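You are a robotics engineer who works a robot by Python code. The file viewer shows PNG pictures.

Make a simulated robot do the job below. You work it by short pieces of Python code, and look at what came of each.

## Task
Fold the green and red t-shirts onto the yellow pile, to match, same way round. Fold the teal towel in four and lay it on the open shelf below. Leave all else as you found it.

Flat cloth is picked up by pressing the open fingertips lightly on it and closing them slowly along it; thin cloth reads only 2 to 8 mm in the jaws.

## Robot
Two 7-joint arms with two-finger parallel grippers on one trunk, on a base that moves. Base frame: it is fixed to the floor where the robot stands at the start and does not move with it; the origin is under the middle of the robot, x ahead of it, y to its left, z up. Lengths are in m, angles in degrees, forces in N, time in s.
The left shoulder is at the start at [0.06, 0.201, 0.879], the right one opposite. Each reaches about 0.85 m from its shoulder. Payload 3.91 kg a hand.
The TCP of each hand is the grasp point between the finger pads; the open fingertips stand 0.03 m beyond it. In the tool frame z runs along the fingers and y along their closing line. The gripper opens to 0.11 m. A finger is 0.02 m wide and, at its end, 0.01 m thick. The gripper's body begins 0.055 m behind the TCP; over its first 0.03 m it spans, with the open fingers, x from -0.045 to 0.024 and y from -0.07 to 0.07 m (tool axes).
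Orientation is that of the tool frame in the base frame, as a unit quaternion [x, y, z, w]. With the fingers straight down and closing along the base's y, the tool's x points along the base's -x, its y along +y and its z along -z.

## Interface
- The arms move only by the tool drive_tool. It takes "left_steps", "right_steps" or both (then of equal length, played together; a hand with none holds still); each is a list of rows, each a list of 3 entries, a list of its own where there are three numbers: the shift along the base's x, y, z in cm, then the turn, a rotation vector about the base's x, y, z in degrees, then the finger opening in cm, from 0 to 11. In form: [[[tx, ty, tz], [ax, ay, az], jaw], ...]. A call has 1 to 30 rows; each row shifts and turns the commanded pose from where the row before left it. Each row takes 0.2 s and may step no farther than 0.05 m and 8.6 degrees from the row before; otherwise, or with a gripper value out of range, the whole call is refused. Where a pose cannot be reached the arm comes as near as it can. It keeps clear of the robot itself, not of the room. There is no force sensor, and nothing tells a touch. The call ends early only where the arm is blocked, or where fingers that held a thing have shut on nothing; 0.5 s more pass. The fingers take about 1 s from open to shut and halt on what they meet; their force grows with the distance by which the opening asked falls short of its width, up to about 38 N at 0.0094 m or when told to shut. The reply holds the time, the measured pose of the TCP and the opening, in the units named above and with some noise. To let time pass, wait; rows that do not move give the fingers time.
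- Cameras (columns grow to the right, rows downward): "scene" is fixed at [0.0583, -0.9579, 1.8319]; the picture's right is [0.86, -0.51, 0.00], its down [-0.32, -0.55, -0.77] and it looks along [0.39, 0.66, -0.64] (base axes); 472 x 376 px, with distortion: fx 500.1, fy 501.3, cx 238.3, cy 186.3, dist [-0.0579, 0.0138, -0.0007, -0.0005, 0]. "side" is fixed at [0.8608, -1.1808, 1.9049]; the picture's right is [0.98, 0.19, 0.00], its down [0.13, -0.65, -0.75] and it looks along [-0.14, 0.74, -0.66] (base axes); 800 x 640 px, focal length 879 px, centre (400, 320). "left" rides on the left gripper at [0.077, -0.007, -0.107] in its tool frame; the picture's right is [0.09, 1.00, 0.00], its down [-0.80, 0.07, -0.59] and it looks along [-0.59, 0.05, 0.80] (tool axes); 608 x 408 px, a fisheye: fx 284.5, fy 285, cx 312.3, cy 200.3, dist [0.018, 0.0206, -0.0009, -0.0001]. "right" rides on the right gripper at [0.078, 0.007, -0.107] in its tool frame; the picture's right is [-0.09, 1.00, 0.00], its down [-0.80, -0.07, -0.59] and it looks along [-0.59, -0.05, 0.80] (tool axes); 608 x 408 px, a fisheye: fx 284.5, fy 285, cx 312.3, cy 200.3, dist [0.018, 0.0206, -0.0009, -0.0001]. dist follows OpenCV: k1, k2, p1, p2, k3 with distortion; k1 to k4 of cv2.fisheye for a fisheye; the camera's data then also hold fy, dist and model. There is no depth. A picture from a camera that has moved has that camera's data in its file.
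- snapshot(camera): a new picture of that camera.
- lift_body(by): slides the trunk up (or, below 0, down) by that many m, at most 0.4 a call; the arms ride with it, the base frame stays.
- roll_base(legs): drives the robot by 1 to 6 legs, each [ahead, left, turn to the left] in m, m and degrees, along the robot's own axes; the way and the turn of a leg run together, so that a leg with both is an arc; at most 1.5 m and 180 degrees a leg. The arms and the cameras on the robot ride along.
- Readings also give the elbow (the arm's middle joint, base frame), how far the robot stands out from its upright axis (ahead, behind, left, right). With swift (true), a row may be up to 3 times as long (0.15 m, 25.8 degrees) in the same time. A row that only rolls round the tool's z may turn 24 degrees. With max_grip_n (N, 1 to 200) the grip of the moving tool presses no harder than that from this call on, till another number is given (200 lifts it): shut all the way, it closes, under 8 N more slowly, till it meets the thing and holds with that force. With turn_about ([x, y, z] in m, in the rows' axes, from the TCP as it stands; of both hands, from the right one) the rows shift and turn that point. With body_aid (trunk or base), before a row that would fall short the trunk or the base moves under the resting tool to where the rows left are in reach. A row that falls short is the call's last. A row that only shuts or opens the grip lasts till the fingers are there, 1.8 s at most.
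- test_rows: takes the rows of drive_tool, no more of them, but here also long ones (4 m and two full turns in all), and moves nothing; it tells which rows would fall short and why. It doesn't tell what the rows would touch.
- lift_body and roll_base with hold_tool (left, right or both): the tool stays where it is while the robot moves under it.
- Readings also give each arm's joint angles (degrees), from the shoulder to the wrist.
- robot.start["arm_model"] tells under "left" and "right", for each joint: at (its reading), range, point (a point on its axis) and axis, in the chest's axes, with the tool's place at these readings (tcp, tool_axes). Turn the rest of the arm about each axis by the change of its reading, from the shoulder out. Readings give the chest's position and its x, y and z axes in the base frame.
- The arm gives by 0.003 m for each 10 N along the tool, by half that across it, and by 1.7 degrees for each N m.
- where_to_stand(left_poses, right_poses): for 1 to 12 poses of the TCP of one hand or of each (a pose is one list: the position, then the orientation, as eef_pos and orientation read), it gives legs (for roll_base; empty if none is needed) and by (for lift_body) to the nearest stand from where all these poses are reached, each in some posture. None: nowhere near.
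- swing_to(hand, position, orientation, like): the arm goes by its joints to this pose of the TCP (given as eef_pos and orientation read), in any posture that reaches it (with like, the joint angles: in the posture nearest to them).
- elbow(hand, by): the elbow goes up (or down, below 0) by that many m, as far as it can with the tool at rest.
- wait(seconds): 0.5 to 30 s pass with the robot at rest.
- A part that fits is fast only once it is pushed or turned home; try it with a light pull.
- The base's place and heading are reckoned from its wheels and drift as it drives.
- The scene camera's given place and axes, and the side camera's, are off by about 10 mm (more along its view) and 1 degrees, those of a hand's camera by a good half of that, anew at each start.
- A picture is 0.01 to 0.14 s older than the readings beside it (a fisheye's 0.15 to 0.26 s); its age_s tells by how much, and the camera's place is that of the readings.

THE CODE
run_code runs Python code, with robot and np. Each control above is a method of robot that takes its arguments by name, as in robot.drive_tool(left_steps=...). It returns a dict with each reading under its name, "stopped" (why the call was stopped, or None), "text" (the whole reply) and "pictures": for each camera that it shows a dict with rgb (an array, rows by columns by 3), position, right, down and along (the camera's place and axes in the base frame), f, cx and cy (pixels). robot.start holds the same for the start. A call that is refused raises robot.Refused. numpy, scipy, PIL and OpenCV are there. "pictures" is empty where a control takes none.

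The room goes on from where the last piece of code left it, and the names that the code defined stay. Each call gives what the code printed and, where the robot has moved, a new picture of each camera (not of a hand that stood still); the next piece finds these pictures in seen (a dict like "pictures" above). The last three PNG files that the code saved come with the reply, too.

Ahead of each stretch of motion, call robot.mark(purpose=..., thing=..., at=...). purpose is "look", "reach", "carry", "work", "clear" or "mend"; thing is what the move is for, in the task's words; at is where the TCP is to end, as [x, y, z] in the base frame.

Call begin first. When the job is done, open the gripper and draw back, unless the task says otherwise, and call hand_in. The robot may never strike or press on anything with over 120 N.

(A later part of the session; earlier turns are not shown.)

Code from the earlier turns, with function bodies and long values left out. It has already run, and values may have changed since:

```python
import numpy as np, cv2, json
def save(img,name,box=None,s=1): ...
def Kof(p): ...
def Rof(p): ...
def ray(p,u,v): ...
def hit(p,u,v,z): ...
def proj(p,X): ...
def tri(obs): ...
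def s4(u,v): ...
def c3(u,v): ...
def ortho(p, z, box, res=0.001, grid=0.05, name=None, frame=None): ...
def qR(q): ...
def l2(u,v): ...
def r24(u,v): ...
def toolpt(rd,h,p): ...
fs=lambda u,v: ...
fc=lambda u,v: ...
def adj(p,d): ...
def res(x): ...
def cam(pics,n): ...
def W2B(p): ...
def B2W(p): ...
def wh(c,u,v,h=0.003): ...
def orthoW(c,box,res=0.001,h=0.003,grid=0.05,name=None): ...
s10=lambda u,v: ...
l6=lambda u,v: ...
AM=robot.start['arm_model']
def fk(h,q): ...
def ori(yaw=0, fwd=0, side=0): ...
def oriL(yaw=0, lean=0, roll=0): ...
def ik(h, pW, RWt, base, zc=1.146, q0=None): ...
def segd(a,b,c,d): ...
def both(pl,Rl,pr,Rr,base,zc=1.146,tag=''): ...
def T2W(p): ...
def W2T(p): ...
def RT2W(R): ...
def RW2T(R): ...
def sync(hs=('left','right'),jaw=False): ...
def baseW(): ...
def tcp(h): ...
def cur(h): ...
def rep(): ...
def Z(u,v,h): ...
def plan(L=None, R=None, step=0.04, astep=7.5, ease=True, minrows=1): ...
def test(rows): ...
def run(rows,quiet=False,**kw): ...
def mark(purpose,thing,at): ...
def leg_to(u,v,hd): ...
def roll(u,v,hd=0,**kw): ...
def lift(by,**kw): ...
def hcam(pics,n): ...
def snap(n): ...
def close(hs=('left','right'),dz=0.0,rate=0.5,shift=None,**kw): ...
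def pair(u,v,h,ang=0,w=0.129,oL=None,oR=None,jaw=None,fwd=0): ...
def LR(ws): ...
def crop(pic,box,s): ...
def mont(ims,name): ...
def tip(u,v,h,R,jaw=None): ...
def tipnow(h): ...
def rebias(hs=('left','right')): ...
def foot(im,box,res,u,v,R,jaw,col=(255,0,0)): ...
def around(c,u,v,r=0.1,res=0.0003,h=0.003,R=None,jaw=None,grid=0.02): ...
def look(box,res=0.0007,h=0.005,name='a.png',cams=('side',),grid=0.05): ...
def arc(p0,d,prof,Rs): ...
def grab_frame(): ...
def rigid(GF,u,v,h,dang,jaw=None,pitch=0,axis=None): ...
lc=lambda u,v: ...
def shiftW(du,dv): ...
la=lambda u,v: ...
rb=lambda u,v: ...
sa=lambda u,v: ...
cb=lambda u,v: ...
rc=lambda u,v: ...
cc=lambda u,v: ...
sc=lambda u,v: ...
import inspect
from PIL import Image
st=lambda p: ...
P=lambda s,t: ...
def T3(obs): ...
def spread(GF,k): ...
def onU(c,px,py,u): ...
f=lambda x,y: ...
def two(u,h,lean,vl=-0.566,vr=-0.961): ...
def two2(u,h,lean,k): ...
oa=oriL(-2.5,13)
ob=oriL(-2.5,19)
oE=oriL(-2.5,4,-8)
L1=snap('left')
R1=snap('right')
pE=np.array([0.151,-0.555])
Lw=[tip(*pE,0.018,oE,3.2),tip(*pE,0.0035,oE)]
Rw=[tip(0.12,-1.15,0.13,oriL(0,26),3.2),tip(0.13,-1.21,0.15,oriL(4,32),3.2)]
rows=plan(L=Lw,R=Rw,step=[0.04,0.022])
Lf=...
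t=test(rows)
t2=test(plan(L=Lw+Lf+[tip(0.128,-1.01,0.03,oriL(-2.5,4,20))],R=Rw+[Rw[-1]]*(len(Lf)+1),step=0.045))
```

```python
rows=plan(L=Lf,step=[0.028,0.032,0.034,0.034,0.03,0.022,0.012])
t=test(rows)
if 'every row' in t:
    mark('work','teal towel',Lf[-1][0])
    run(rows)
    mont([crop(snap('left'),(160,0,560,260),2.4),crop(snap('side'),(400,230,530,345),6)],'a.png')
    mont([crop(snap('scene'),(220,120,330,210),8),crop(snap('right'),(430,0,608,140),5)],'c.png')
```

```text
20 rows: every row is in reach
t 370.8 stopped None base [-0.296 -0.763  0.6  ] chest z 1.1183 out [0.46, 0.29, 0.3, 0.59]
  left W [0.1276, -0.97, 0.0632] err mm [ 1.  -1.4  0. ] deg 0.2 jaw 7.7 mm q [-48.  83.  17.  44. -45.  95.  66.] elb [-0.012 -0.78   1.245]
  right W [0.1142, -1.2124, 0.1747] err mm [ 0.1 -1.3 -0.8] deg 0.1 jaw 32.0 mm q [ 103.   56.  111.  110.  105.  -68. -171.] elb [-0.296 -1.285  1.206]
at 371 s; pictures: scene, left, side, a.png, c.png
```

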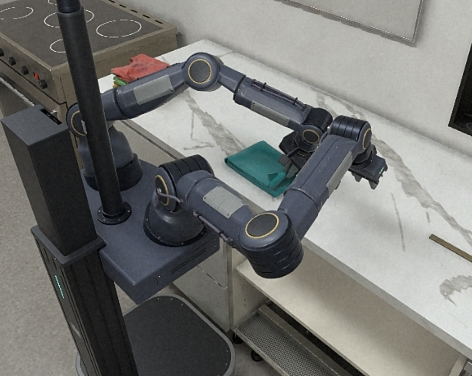

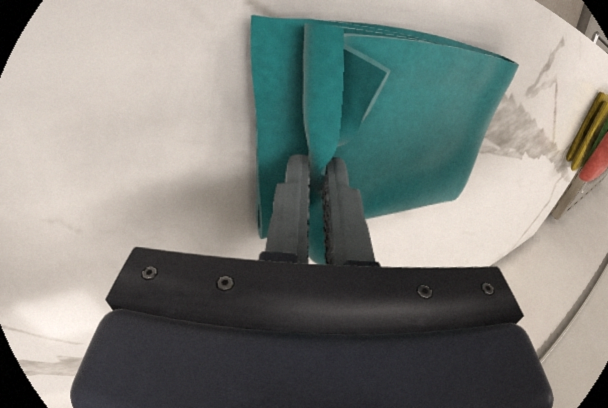

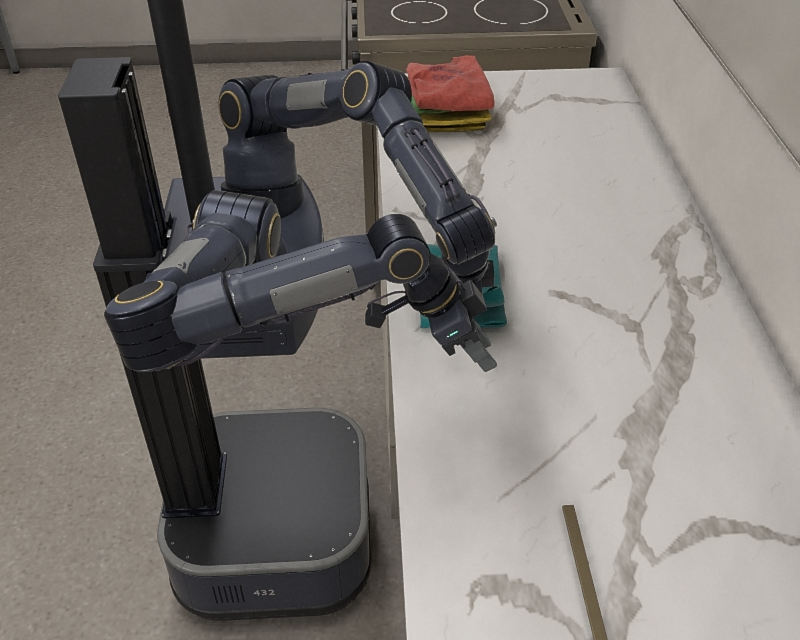

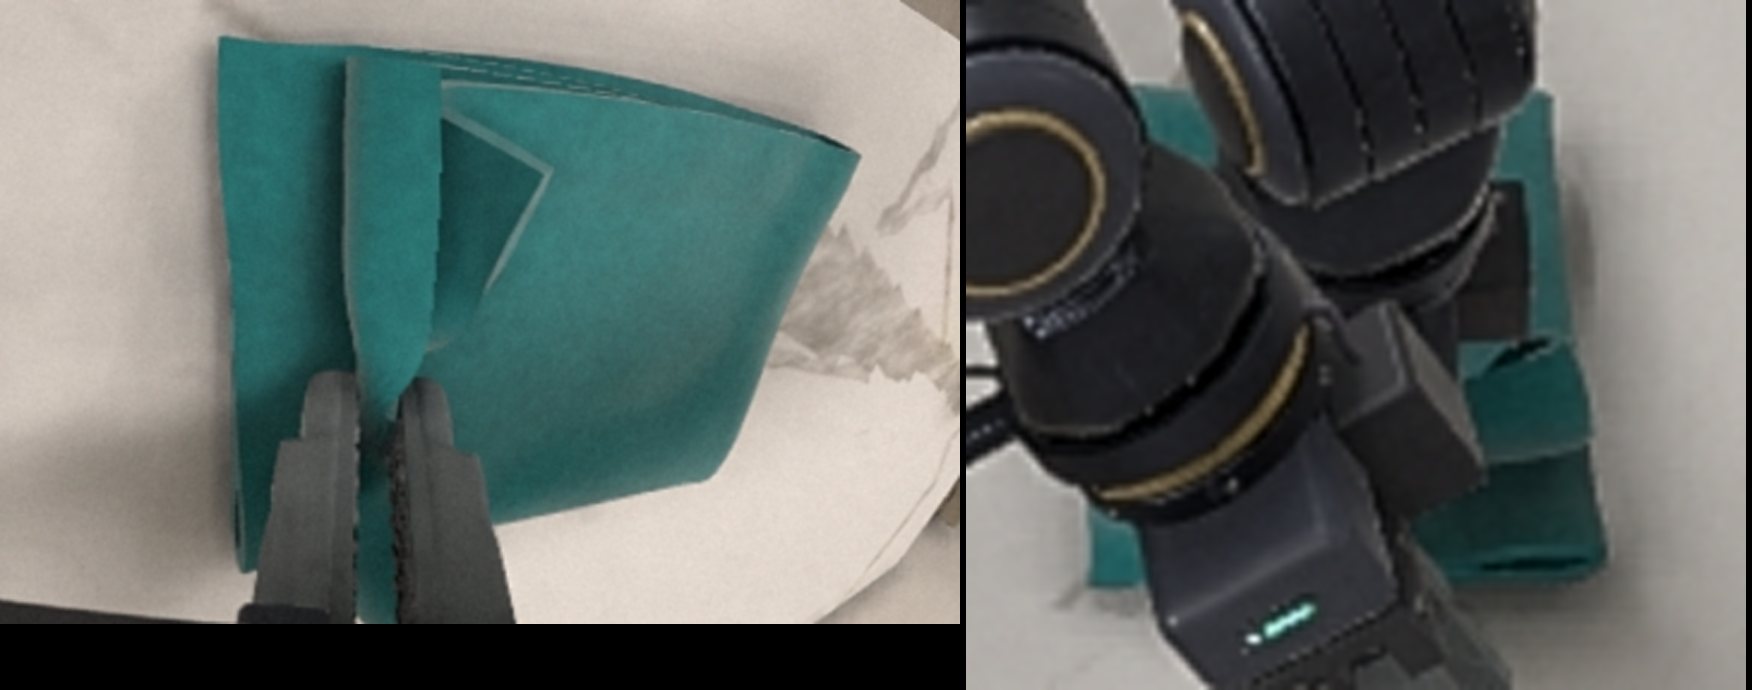

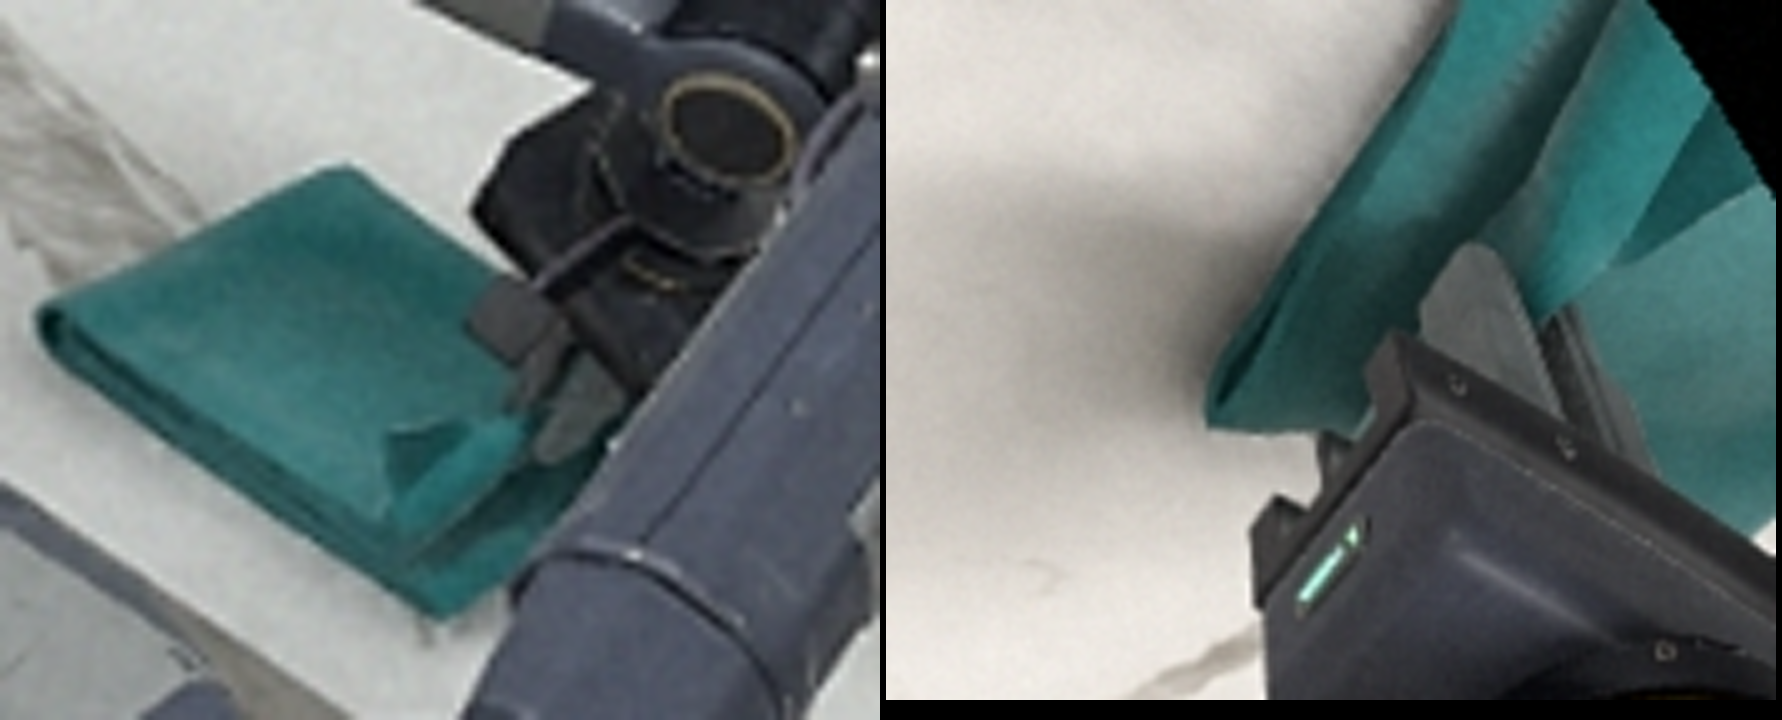

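```python
L1=snap('left');C1=snap('scene');S1=snap('side')
print('crease near',T3([(L1,160+859/2.4,155/2.4),(C1,220+40/8,120+312/8)]))
print('crease far',T3([(L1,160+712/2.4,478/2.4),(C1,220+345/8,120+168/8),(S1,400+(1550-966)/6,230+92/6)]))
print('right near',T3([(L1,160+221/2.4,38/2.4),(C1,220+440/8,120+617/8)]))
print('curl low near',T3([(L1,160+348/2.4,58/2.4),(C1,220+400/8,120+560/8)]))
print('free corner',T3([(L1,160+553/2.4,171/2.4),(C1,220+385/8,120+432/8)]))
```

```text
crease near (array([ 0.062, -0.768,  0.023]), array([0.002, 0.002]))
crease far (array([ 0.208, -0.784,  0.026]), array([0.002, 0.002, 0.001]))
right near (array([ 0.053, -0.983,  0.006]), array([0., 0.]))
curl low near (array([ 0.056, -0.96 ,  0.016]), array([0.001, 0.001]))
free corner (array([ 0.068, -0.94 ,  0.057]), array([0.001, 0.001]))
at 371 s; pictures: none, as the robot has not moved
```

```python
print(tipnow('left'))
oF=oriL(-2.5,4,25)
Lw=[tip(0.130,-0.948,0.031,oF,0),tip(0.130,-0.948,0.029,oriL(-2.5,4,24),2.0),tip(0.130,-0.958,0.031,oriL(-2.5,4,22),4.0)]
rows=plan(L=Lw,step=[0.008,0.006,0.008],ease=False)
t=test(rows)
if 'every row' in t:
    mark('clear','teal towel',Lw[-1][0])
    run(rows)
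    mont([crop(snap('left'),(160,0,560,260),2.4),crop(snap('scene'),(220,120,330,210),7)],'a.png')
```

```text
[ 0.13  -0.957  0.036]
4 rows: every row is in reach
t 372.4 stopped None base [-0.296 -0.763  0.6  ] chest z 1.1183 out [0.46, 0.29, 0.3, 0.59]
  left W [0.1281, -0.9699, 0.059] err mm [ 0.5 -0.8  0.2] deg 0.4 jaw 39.7 mm q [-47.  81.  18.  47. -44.  91.  67.] elb [-0.008 -0.772  1.251]
  right W [0.1142, -1.2124, 0.1746] err mm [ 0.1 -1.3 -0.9] deg 0.1 jaw 32.0 mm q [ 103.   56.  111.  110.  105.  -68. -171.] elb [-0.296 -1.285  1.205]
at 372 s; pictures: scene, left, side, a.png
```

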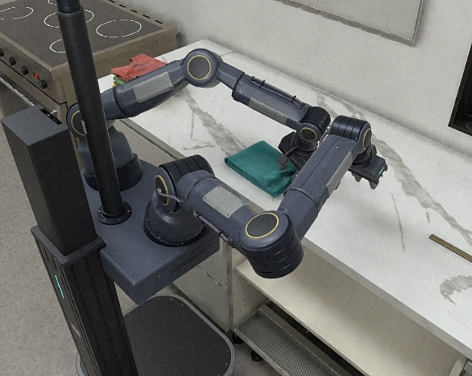

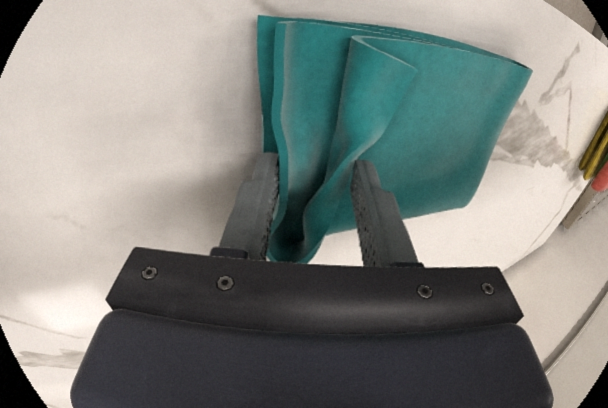

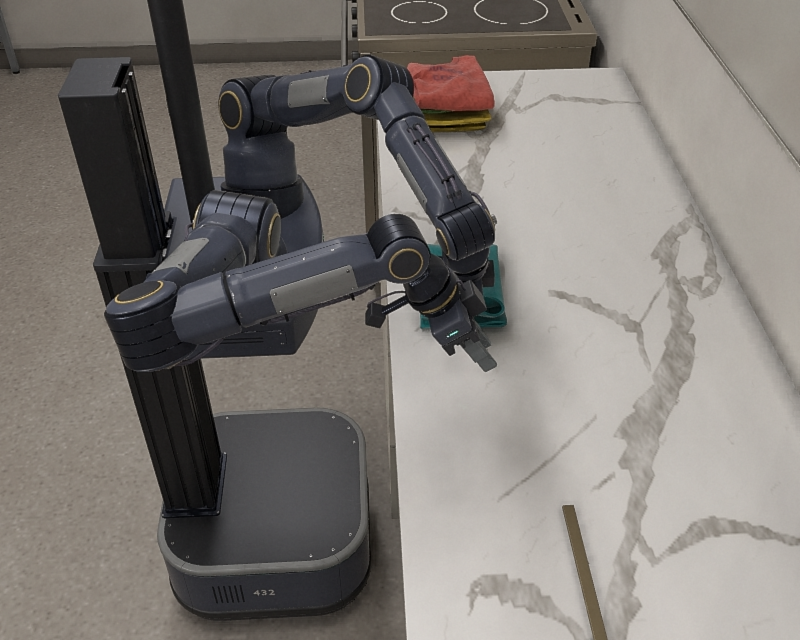

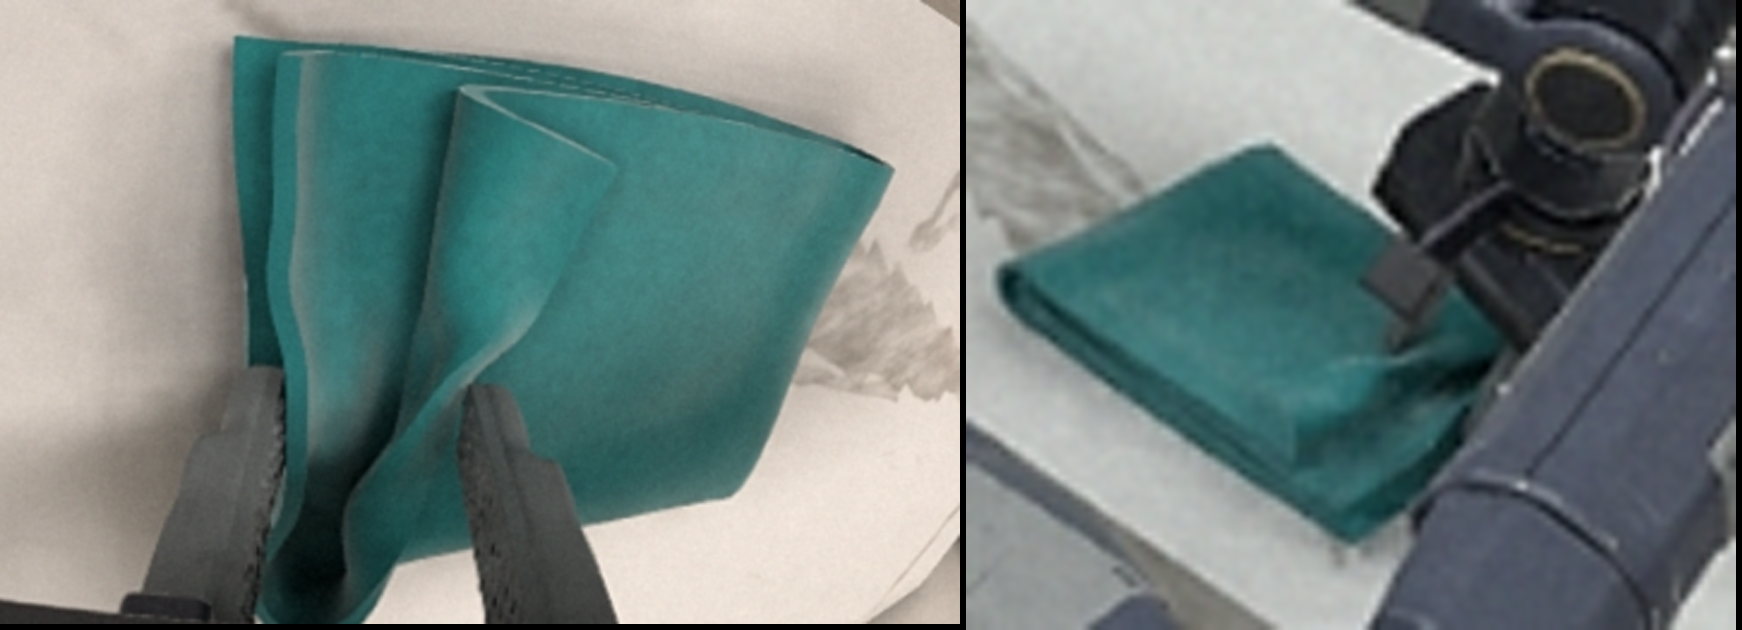

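```python
Lw=[tip(0.129,-0.975,0.028,oriL(-2.5,4,13),4.0),tip(0.128,-1.0,0.0255,oriL(-2.5,4,4),4.0),tip(0.127,-1.025,0.025,oriL(-2.5,4,0),4.0),tip(0.127,-1.03,0.05,oriL(-2.5,4,0),4.0),tip(0.13,-0.96,0.085,oriL(-2.5,4,0),6.0)]
rows=plan(L=Lw,step=[0.014,0.014,0.014,0.025,0.04],ease=False)
t=test(rows)
if 'every row' in t:
    mark('work','teal towel',Lw[2][0])
    run(rows)
    mont([crop(snap('left'),(160,0,560,260),2.4),crop(snap('scene'),(210,120,320,210),7)],'a.png')
    look((0.0,0.26,-1.04,-0.72),0.0005,cams=('left','scene'),h=0.016,name='c.png',grid=0.02)
```

```text
9 rows: every row is in reach
t 374.8 stopped None base [-0.296 -0.763  0.6  ] chest z 1.1187 out [0.46, 0.29, 0.3, 0.59]
  left W [0.1278, -0.9607, 0.1151] err mm [-0.1 -0.8  0.1] deg 0.2 jaw 59.7 mm q [-36.  64.  26.  68. -41.  71.  68.] elb [ 0.008 -0.677  1.32 ]
  right W [0.1143, -1.2131, 0.1742] err mm [ 0.1 -2.  -1.3] deg 0.2 jaw 32.0 mm q [ 103.   56.  111.  110.  105.  -68. -171.] elb [-0.296 -1.286  1.205]
at 375 s; pictures: scene, left, side, a.png, c.png
```

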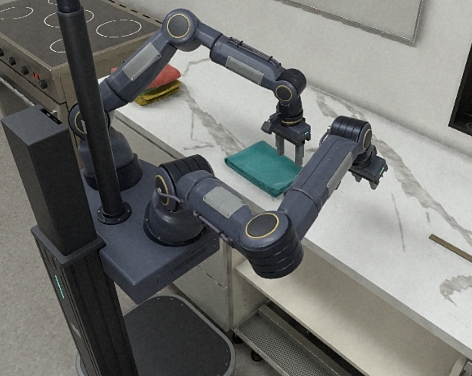

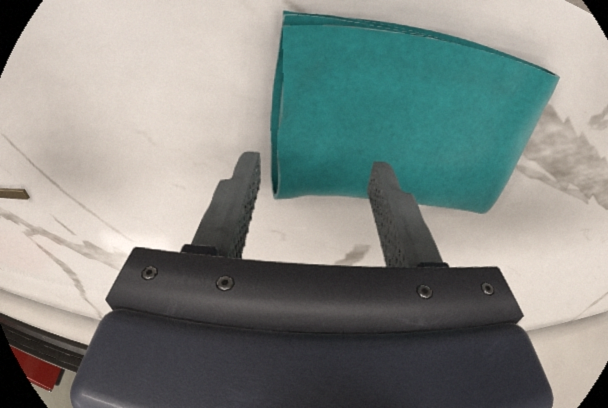

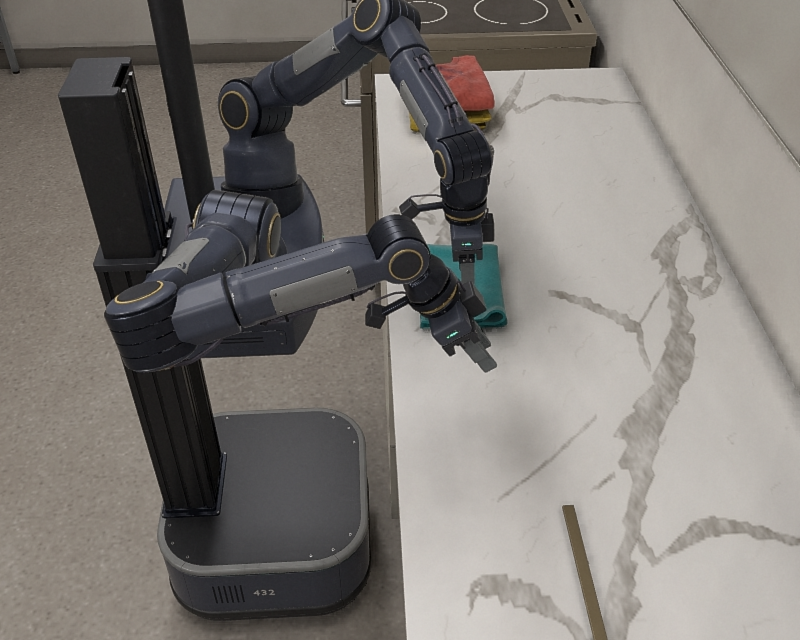

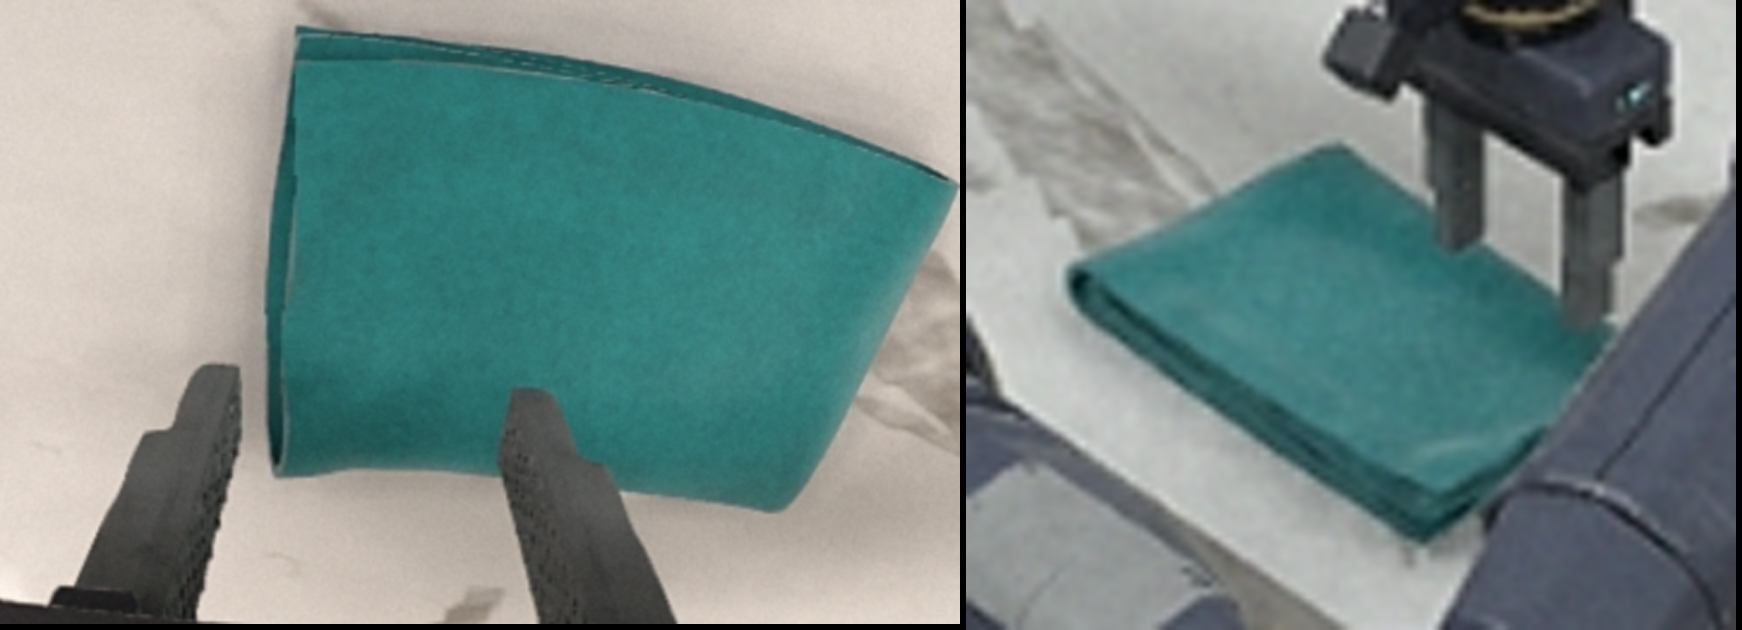

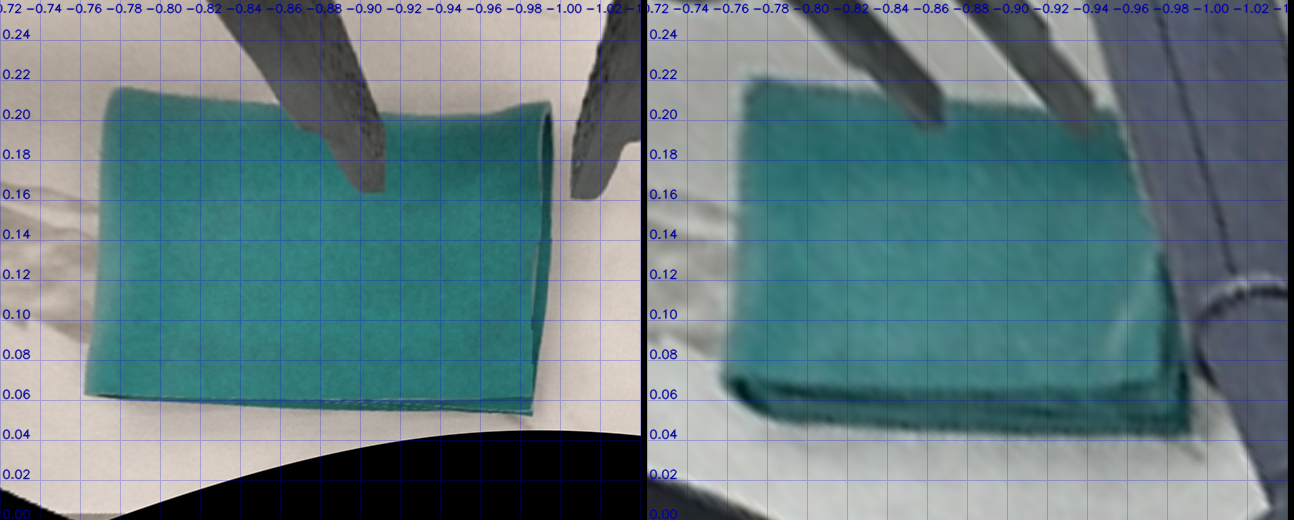

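```python
oP=oriL(-2.4,2,0)
Lw=[tip(0.14,-0.895,0.06,oP,8.5),tip(0.142,-0.878,0.03,oP,10),tip(0.142,-0.878,0.0165,oP,10),tip(0.139,-0.878,0.0155,oP,10),tip(0.10,-0.878,0.0155,oriL(-1.2,2,0),10)]
rows=plan(L=Lw,step=[0.035,0.025,0.01,0.004,0.014])
t=test(rows)
t2=test(plan(L=Lw+[tip(0.04,-0.878,0.0155,oriL(0,2,0),10),tip(0.04,-0.878,0.08,oriL(0,2,0),10)],step=0.04))
if 'every row' in t and 'every row' in t2:
    mark('carry','teal towel',Z(0.04,-0.878,0.045))
    run(rows)
    mont([crop(snap('left'),(0,0,608,260),1.7),crop(snap('scene'),(200,120,310,210),7)],'a.png')
    look((-0.06,0.24,-1.04,-0.72),0.0005,cams=('left','scene'),h=0.012,name='c.png',grid=0.02)
```

```text
10 rows: every row is in reach
9 rows: every row is in reach
t 377.3 stopped None base [-0.296 -0.763  0.6  ] chest z 1.119 out [0.44, 0.29, 0.29, 0.59]
  left W [0.0998, -0.878, 0.0465] err mm [ 0.8 -0.1  1. ] deg 0.4 jaw 99.0 mm q [-28.  58.  23.  91. -44.  56.  74.] elb [ 0.016 -0.626  1.333]
  right W [0.1142, -1.2124, 0.1745] err mm [ 0.1 -1.3 -1. ] deg 0.2 jaw 32.0 mm q [ 103.   56.  111.  110.  105.  -68. -171.] elb [-0.296 -1.286  1.205]
at 377 s; pictures: scene, left, side, a.png, c.png
```

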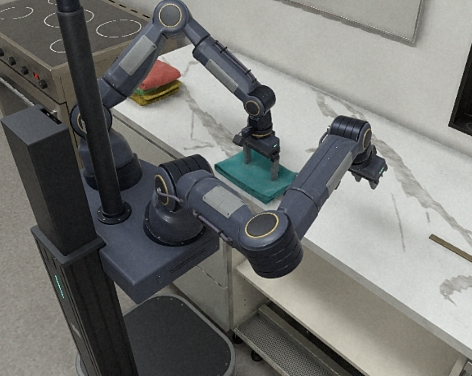

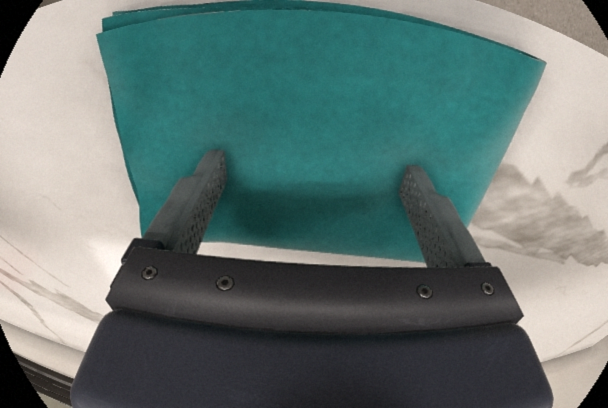

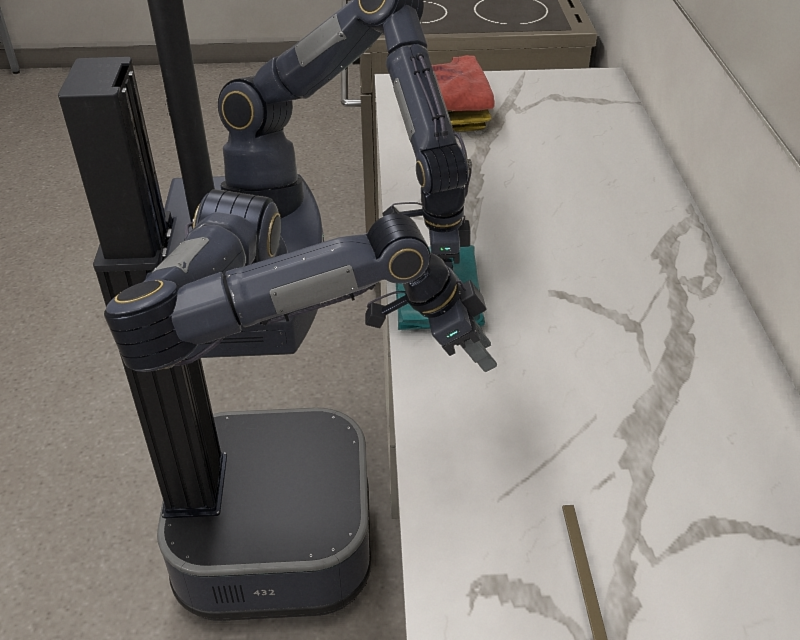

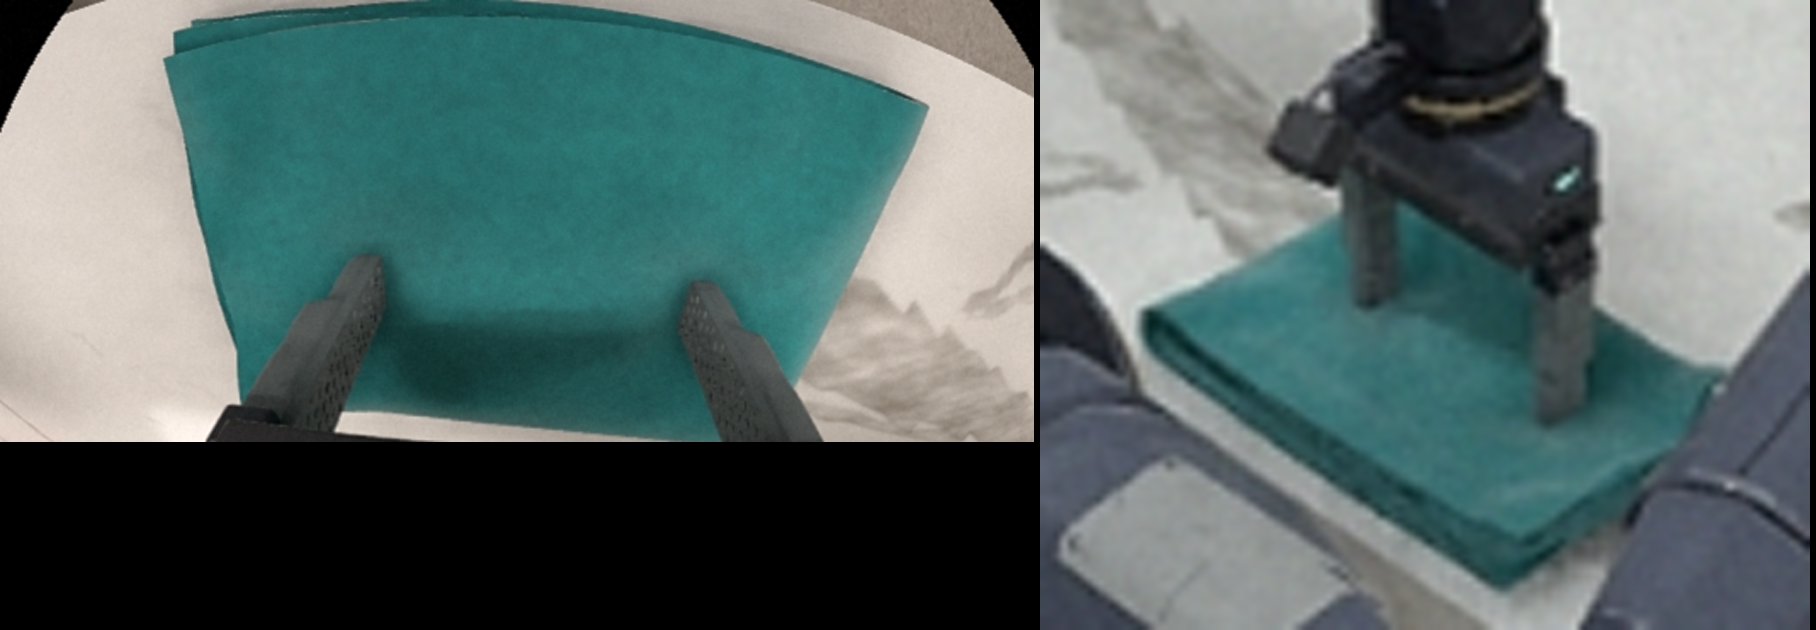

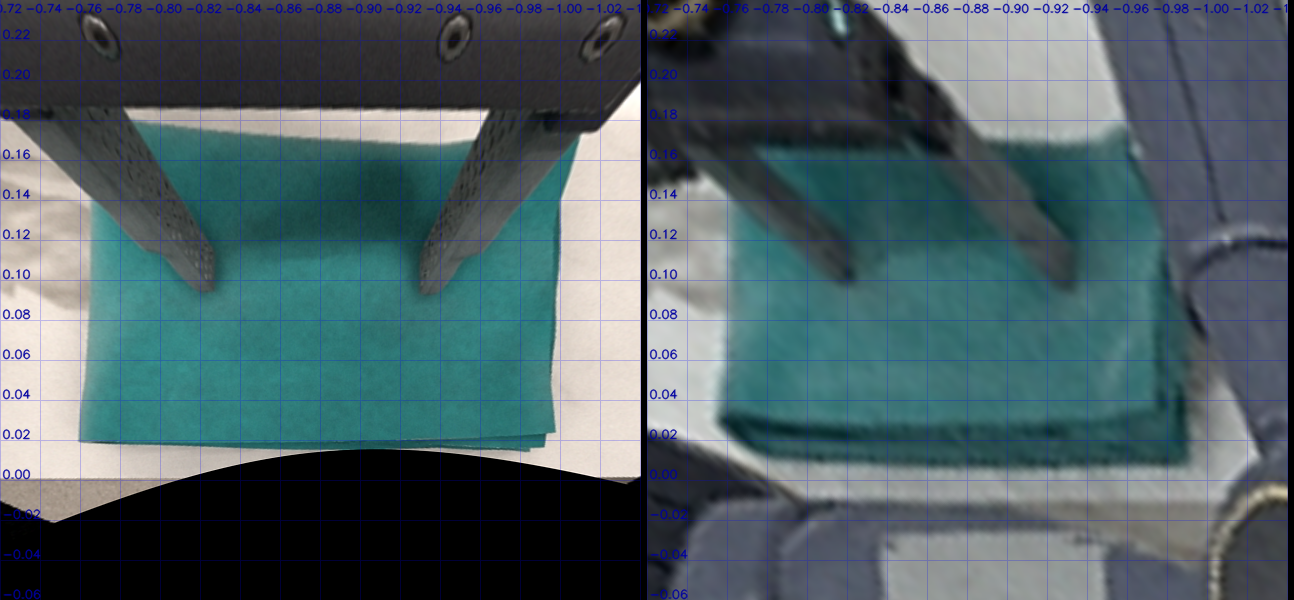

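```python
print('start in W',B2W(np.zeros(3)).round(3))
bt=(-0.62,-0.99,0)
for zc in (1.118,):
    both(*tip(-0.008,-0.803,0.004,ori(-90,75))[:2],*tip(-0.008,-0.953,0.004,ori(90,75))[:2],bt,zc,'grasp')
    both(*tip(-0.10,-0.803,0.02,ori(-90,75))[:2],*tip(-0.10,-0.953,0.02,ori(90,75))[:2],bt,zc,'pre')
for zc in (0.87,):
    both(*tip(0.2,-1.025,-0.26,ori(-90,65))[:2],*tip(0.2,-1.175,-0.26,ori(90,65))[:2],bt,zc,'in')
    both(*tip(0.11,-1.025,-0.36,ori(-90,50))[:2],*tip(0.11,-1.175,-0.36,ori(90,50))[:2],bt,zc,'final')
Lw=[tip(0.07,-0.878,0.0155,oriL(-0.4,2,0),10),tip(0.043,-0.878,0.0155,oriL(0,2,0),10)]
rows=plan(L=Lw,step=0.014)
t=test(rows)
if 'every row' in t:
    run(rows,quiet=True)
    rows=plan(L=[tip(0.043,-0.878,0.05,oriL(-3,3),9),tip(0.12,-0.80,0.10,ori(-25,14),7),tip(0.19,-0.68,0.11,ori(-50,28),6)],step=[0.025,0.045,0.045],astep=8.3)
    t=test(rows)
    if 'every row' in t:
        mark('clear','teal towel',Z(0.19,-0.68,0.13)); run(rows)
    mont([crop(snap('scene'),(190,120,300,215),8),crop(snap('side'),(340,225,470,345),6)],'a.png')
```

```text
start in W [-0.588 -0.742  0.   ]
grasp L 0.000 0.0 [-37.  81. -52. 113.   8. -66. -56.] R 0.000 0.0 [-76. 106. -63.  97.  39. -25. -47.] gap 0.028
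pre L 0.000 0.0 [-43.  82. -52. 132.  11. -80. -53.] R 0.000 0.0 [-95. 109. -60. 113.  37. -22. -34.] gap 0.064
in L 0.000 0.0 [-35.  98. -56.  41. -60.   8.  19.] R 0.000 0.0 [-20.  85. -52.  60. -15. -21. -43.] gap 0.122
final L 0.000 0.0 [-41.  98. -49.  57. -46.   3.   5.] R 0.000 0.0 [-20.  84. -44.  74. -22. -20. -43.] gap 0.106
6 rows: every row is in reach
9 rows: every row is in reach
t 381.4 stopped None base [-0.296 -0.763  0.6  ] chest z 1.119 out [0.52, 0.29, 0.36, 0.59]
  left W [0.1758, -0.6805, 0.137] err mm [-0.1 -0.5  0.5] deg 0.2 jaw 61.0 mm q [ -6.  29.  24. 114. -69.  43.  25.] elb [-0.077 -0.475  1.404]
  right W [0.1142, -1.2125, 0.1746] err mm [ 0.1 -1.4 -0.9] deg 0.2 jaw 32.0 mm q [ 103.   56.  111.  110.  105.  -68. -171.] elb [-0.296 -1.286  1.205]
at 381 s; pictures: scene, left, side, a.png
```

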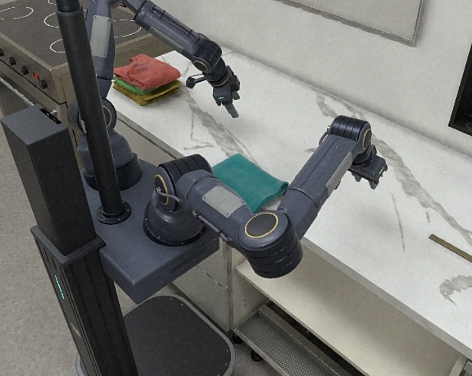

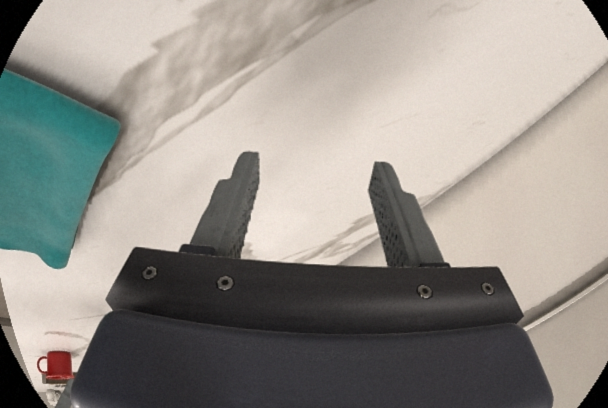

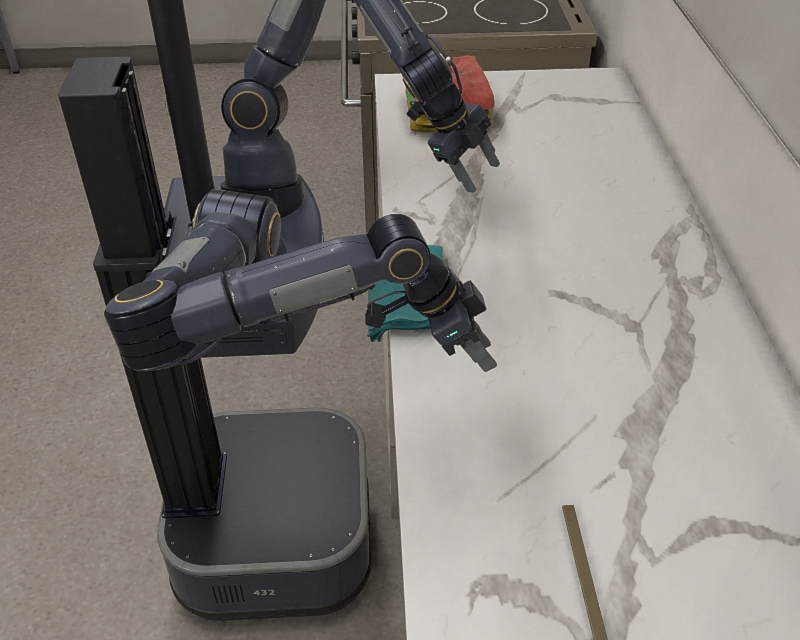

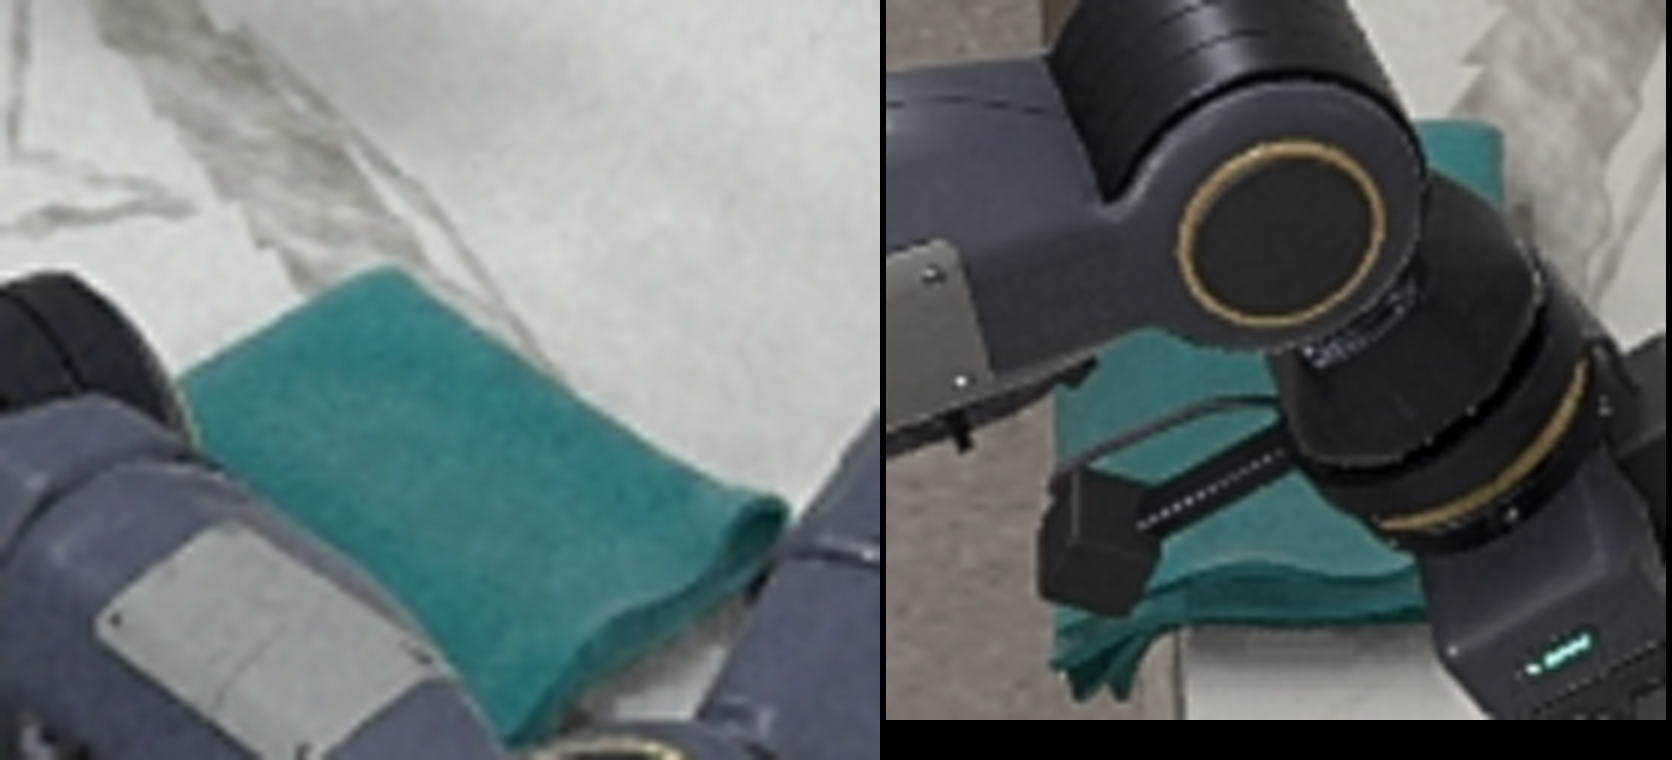

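```python
from PIL import ImageDraw
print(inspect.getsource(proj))
ims=[]
for c in (snap('side'),snap('scene')):
    im=Image.fromarray(c['rgb']); d=ImageDraw.Draw(im)
    pts=[(-0.96,-0.68),(-0.37,-0.68),(-0.37,-1.26),(-0.96,-1.26),(-0.96,-0.68)]
    P2=[tuple(np.ravel(proj(c,W2B(np.array([u,v,0.0]))))[:2]) for u,v in pts]; print(np.round(P2))
    d.line(P2,fill=(255,0,0),width=2); ims.append(im)
mont(ims,'a.png')
```

```text
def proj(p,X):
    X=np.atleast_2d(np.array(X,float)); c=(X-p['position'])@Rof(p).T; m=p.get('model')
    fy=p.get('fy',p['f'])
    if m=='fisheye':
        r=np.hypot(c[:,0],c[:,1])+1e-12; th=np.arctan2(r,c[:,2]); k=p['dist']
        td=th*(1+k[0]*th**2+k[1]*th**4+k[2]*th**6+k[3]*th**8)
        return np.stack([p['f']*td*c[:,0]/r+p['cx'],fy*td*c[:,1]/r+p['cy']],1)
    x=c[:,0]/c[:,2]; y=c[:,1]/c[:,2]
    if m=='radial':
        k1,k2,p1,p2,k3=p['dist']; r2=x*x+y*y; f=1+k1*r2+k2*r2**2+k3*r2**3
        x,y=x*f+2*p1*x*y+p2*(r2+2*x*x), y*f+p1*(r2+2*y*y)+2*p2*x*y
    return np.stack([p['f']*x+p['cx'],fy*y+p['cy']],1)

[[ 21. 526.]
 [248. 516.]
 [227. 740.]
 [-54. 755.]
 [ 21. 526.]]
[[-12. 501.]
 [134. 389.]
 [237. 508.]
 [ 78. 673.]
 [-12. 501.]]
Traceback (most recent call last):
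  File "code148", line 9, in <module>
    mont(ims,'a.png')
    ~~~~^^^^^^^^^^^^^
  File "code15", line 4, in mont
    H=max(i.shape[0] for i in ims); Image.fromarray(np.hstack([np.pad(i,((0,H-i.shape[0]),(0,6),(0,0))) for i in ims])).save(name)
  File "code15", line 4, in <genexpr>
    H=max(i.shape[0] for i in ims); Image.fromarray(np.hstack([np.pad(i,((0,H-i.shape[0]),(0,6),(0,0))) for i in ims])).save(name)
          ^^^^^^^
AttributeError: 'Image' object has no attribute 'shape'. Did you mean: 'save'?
at 381 s; pictures: none, as the robot has not moved
```

```python
mark('reach','teal towel',Z(-0.04,-0.803,0.012))
roll(-0.635,-0.965,0)
print(tipnow('left'),tipnow('right'))
S1=snap('side');C1=snap('scene')
mont([crop(C1,(190,120,300,215),8),crop(S1,(340,225,470,345),6)],'a.png')
oLg=ori(-90,78); oRg=ori(90,78)
print(cur('right')[1].round(2))
```

```text
t 384.2 stopped None base [-0.624 -0.968 -0.1  ] chest z 1.119 out [0.52, 0.29, 0.36, 0.59]
  left W [-0.1522, -0.8871, 0.137] err mm [0. 0. 0.] deg 0.0 jaw 61.0 mm q [ -6.  29.  24. 114. -69.  43.  25.] elb [-0.403 -0.679  1.404]
  right W [-0.219, -1.4183, 0.1745] err mm [0. 0. 0.] deg 0.0 jaw 32.0 mm q [ 103.   56.  111.  110.  105.  -68. -171.] elb [-0.63  -1.487  1.205]
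[-0.138 -0.887  0.11 ] [-0.203 -1.417  0.149]
[[-0.85 -0.06  0.53]
 [-0.05  1.    0.03]
 [-0.53  0.   -0.85]]
at 384 s; pictures: scene, right, left, side, a.png
```

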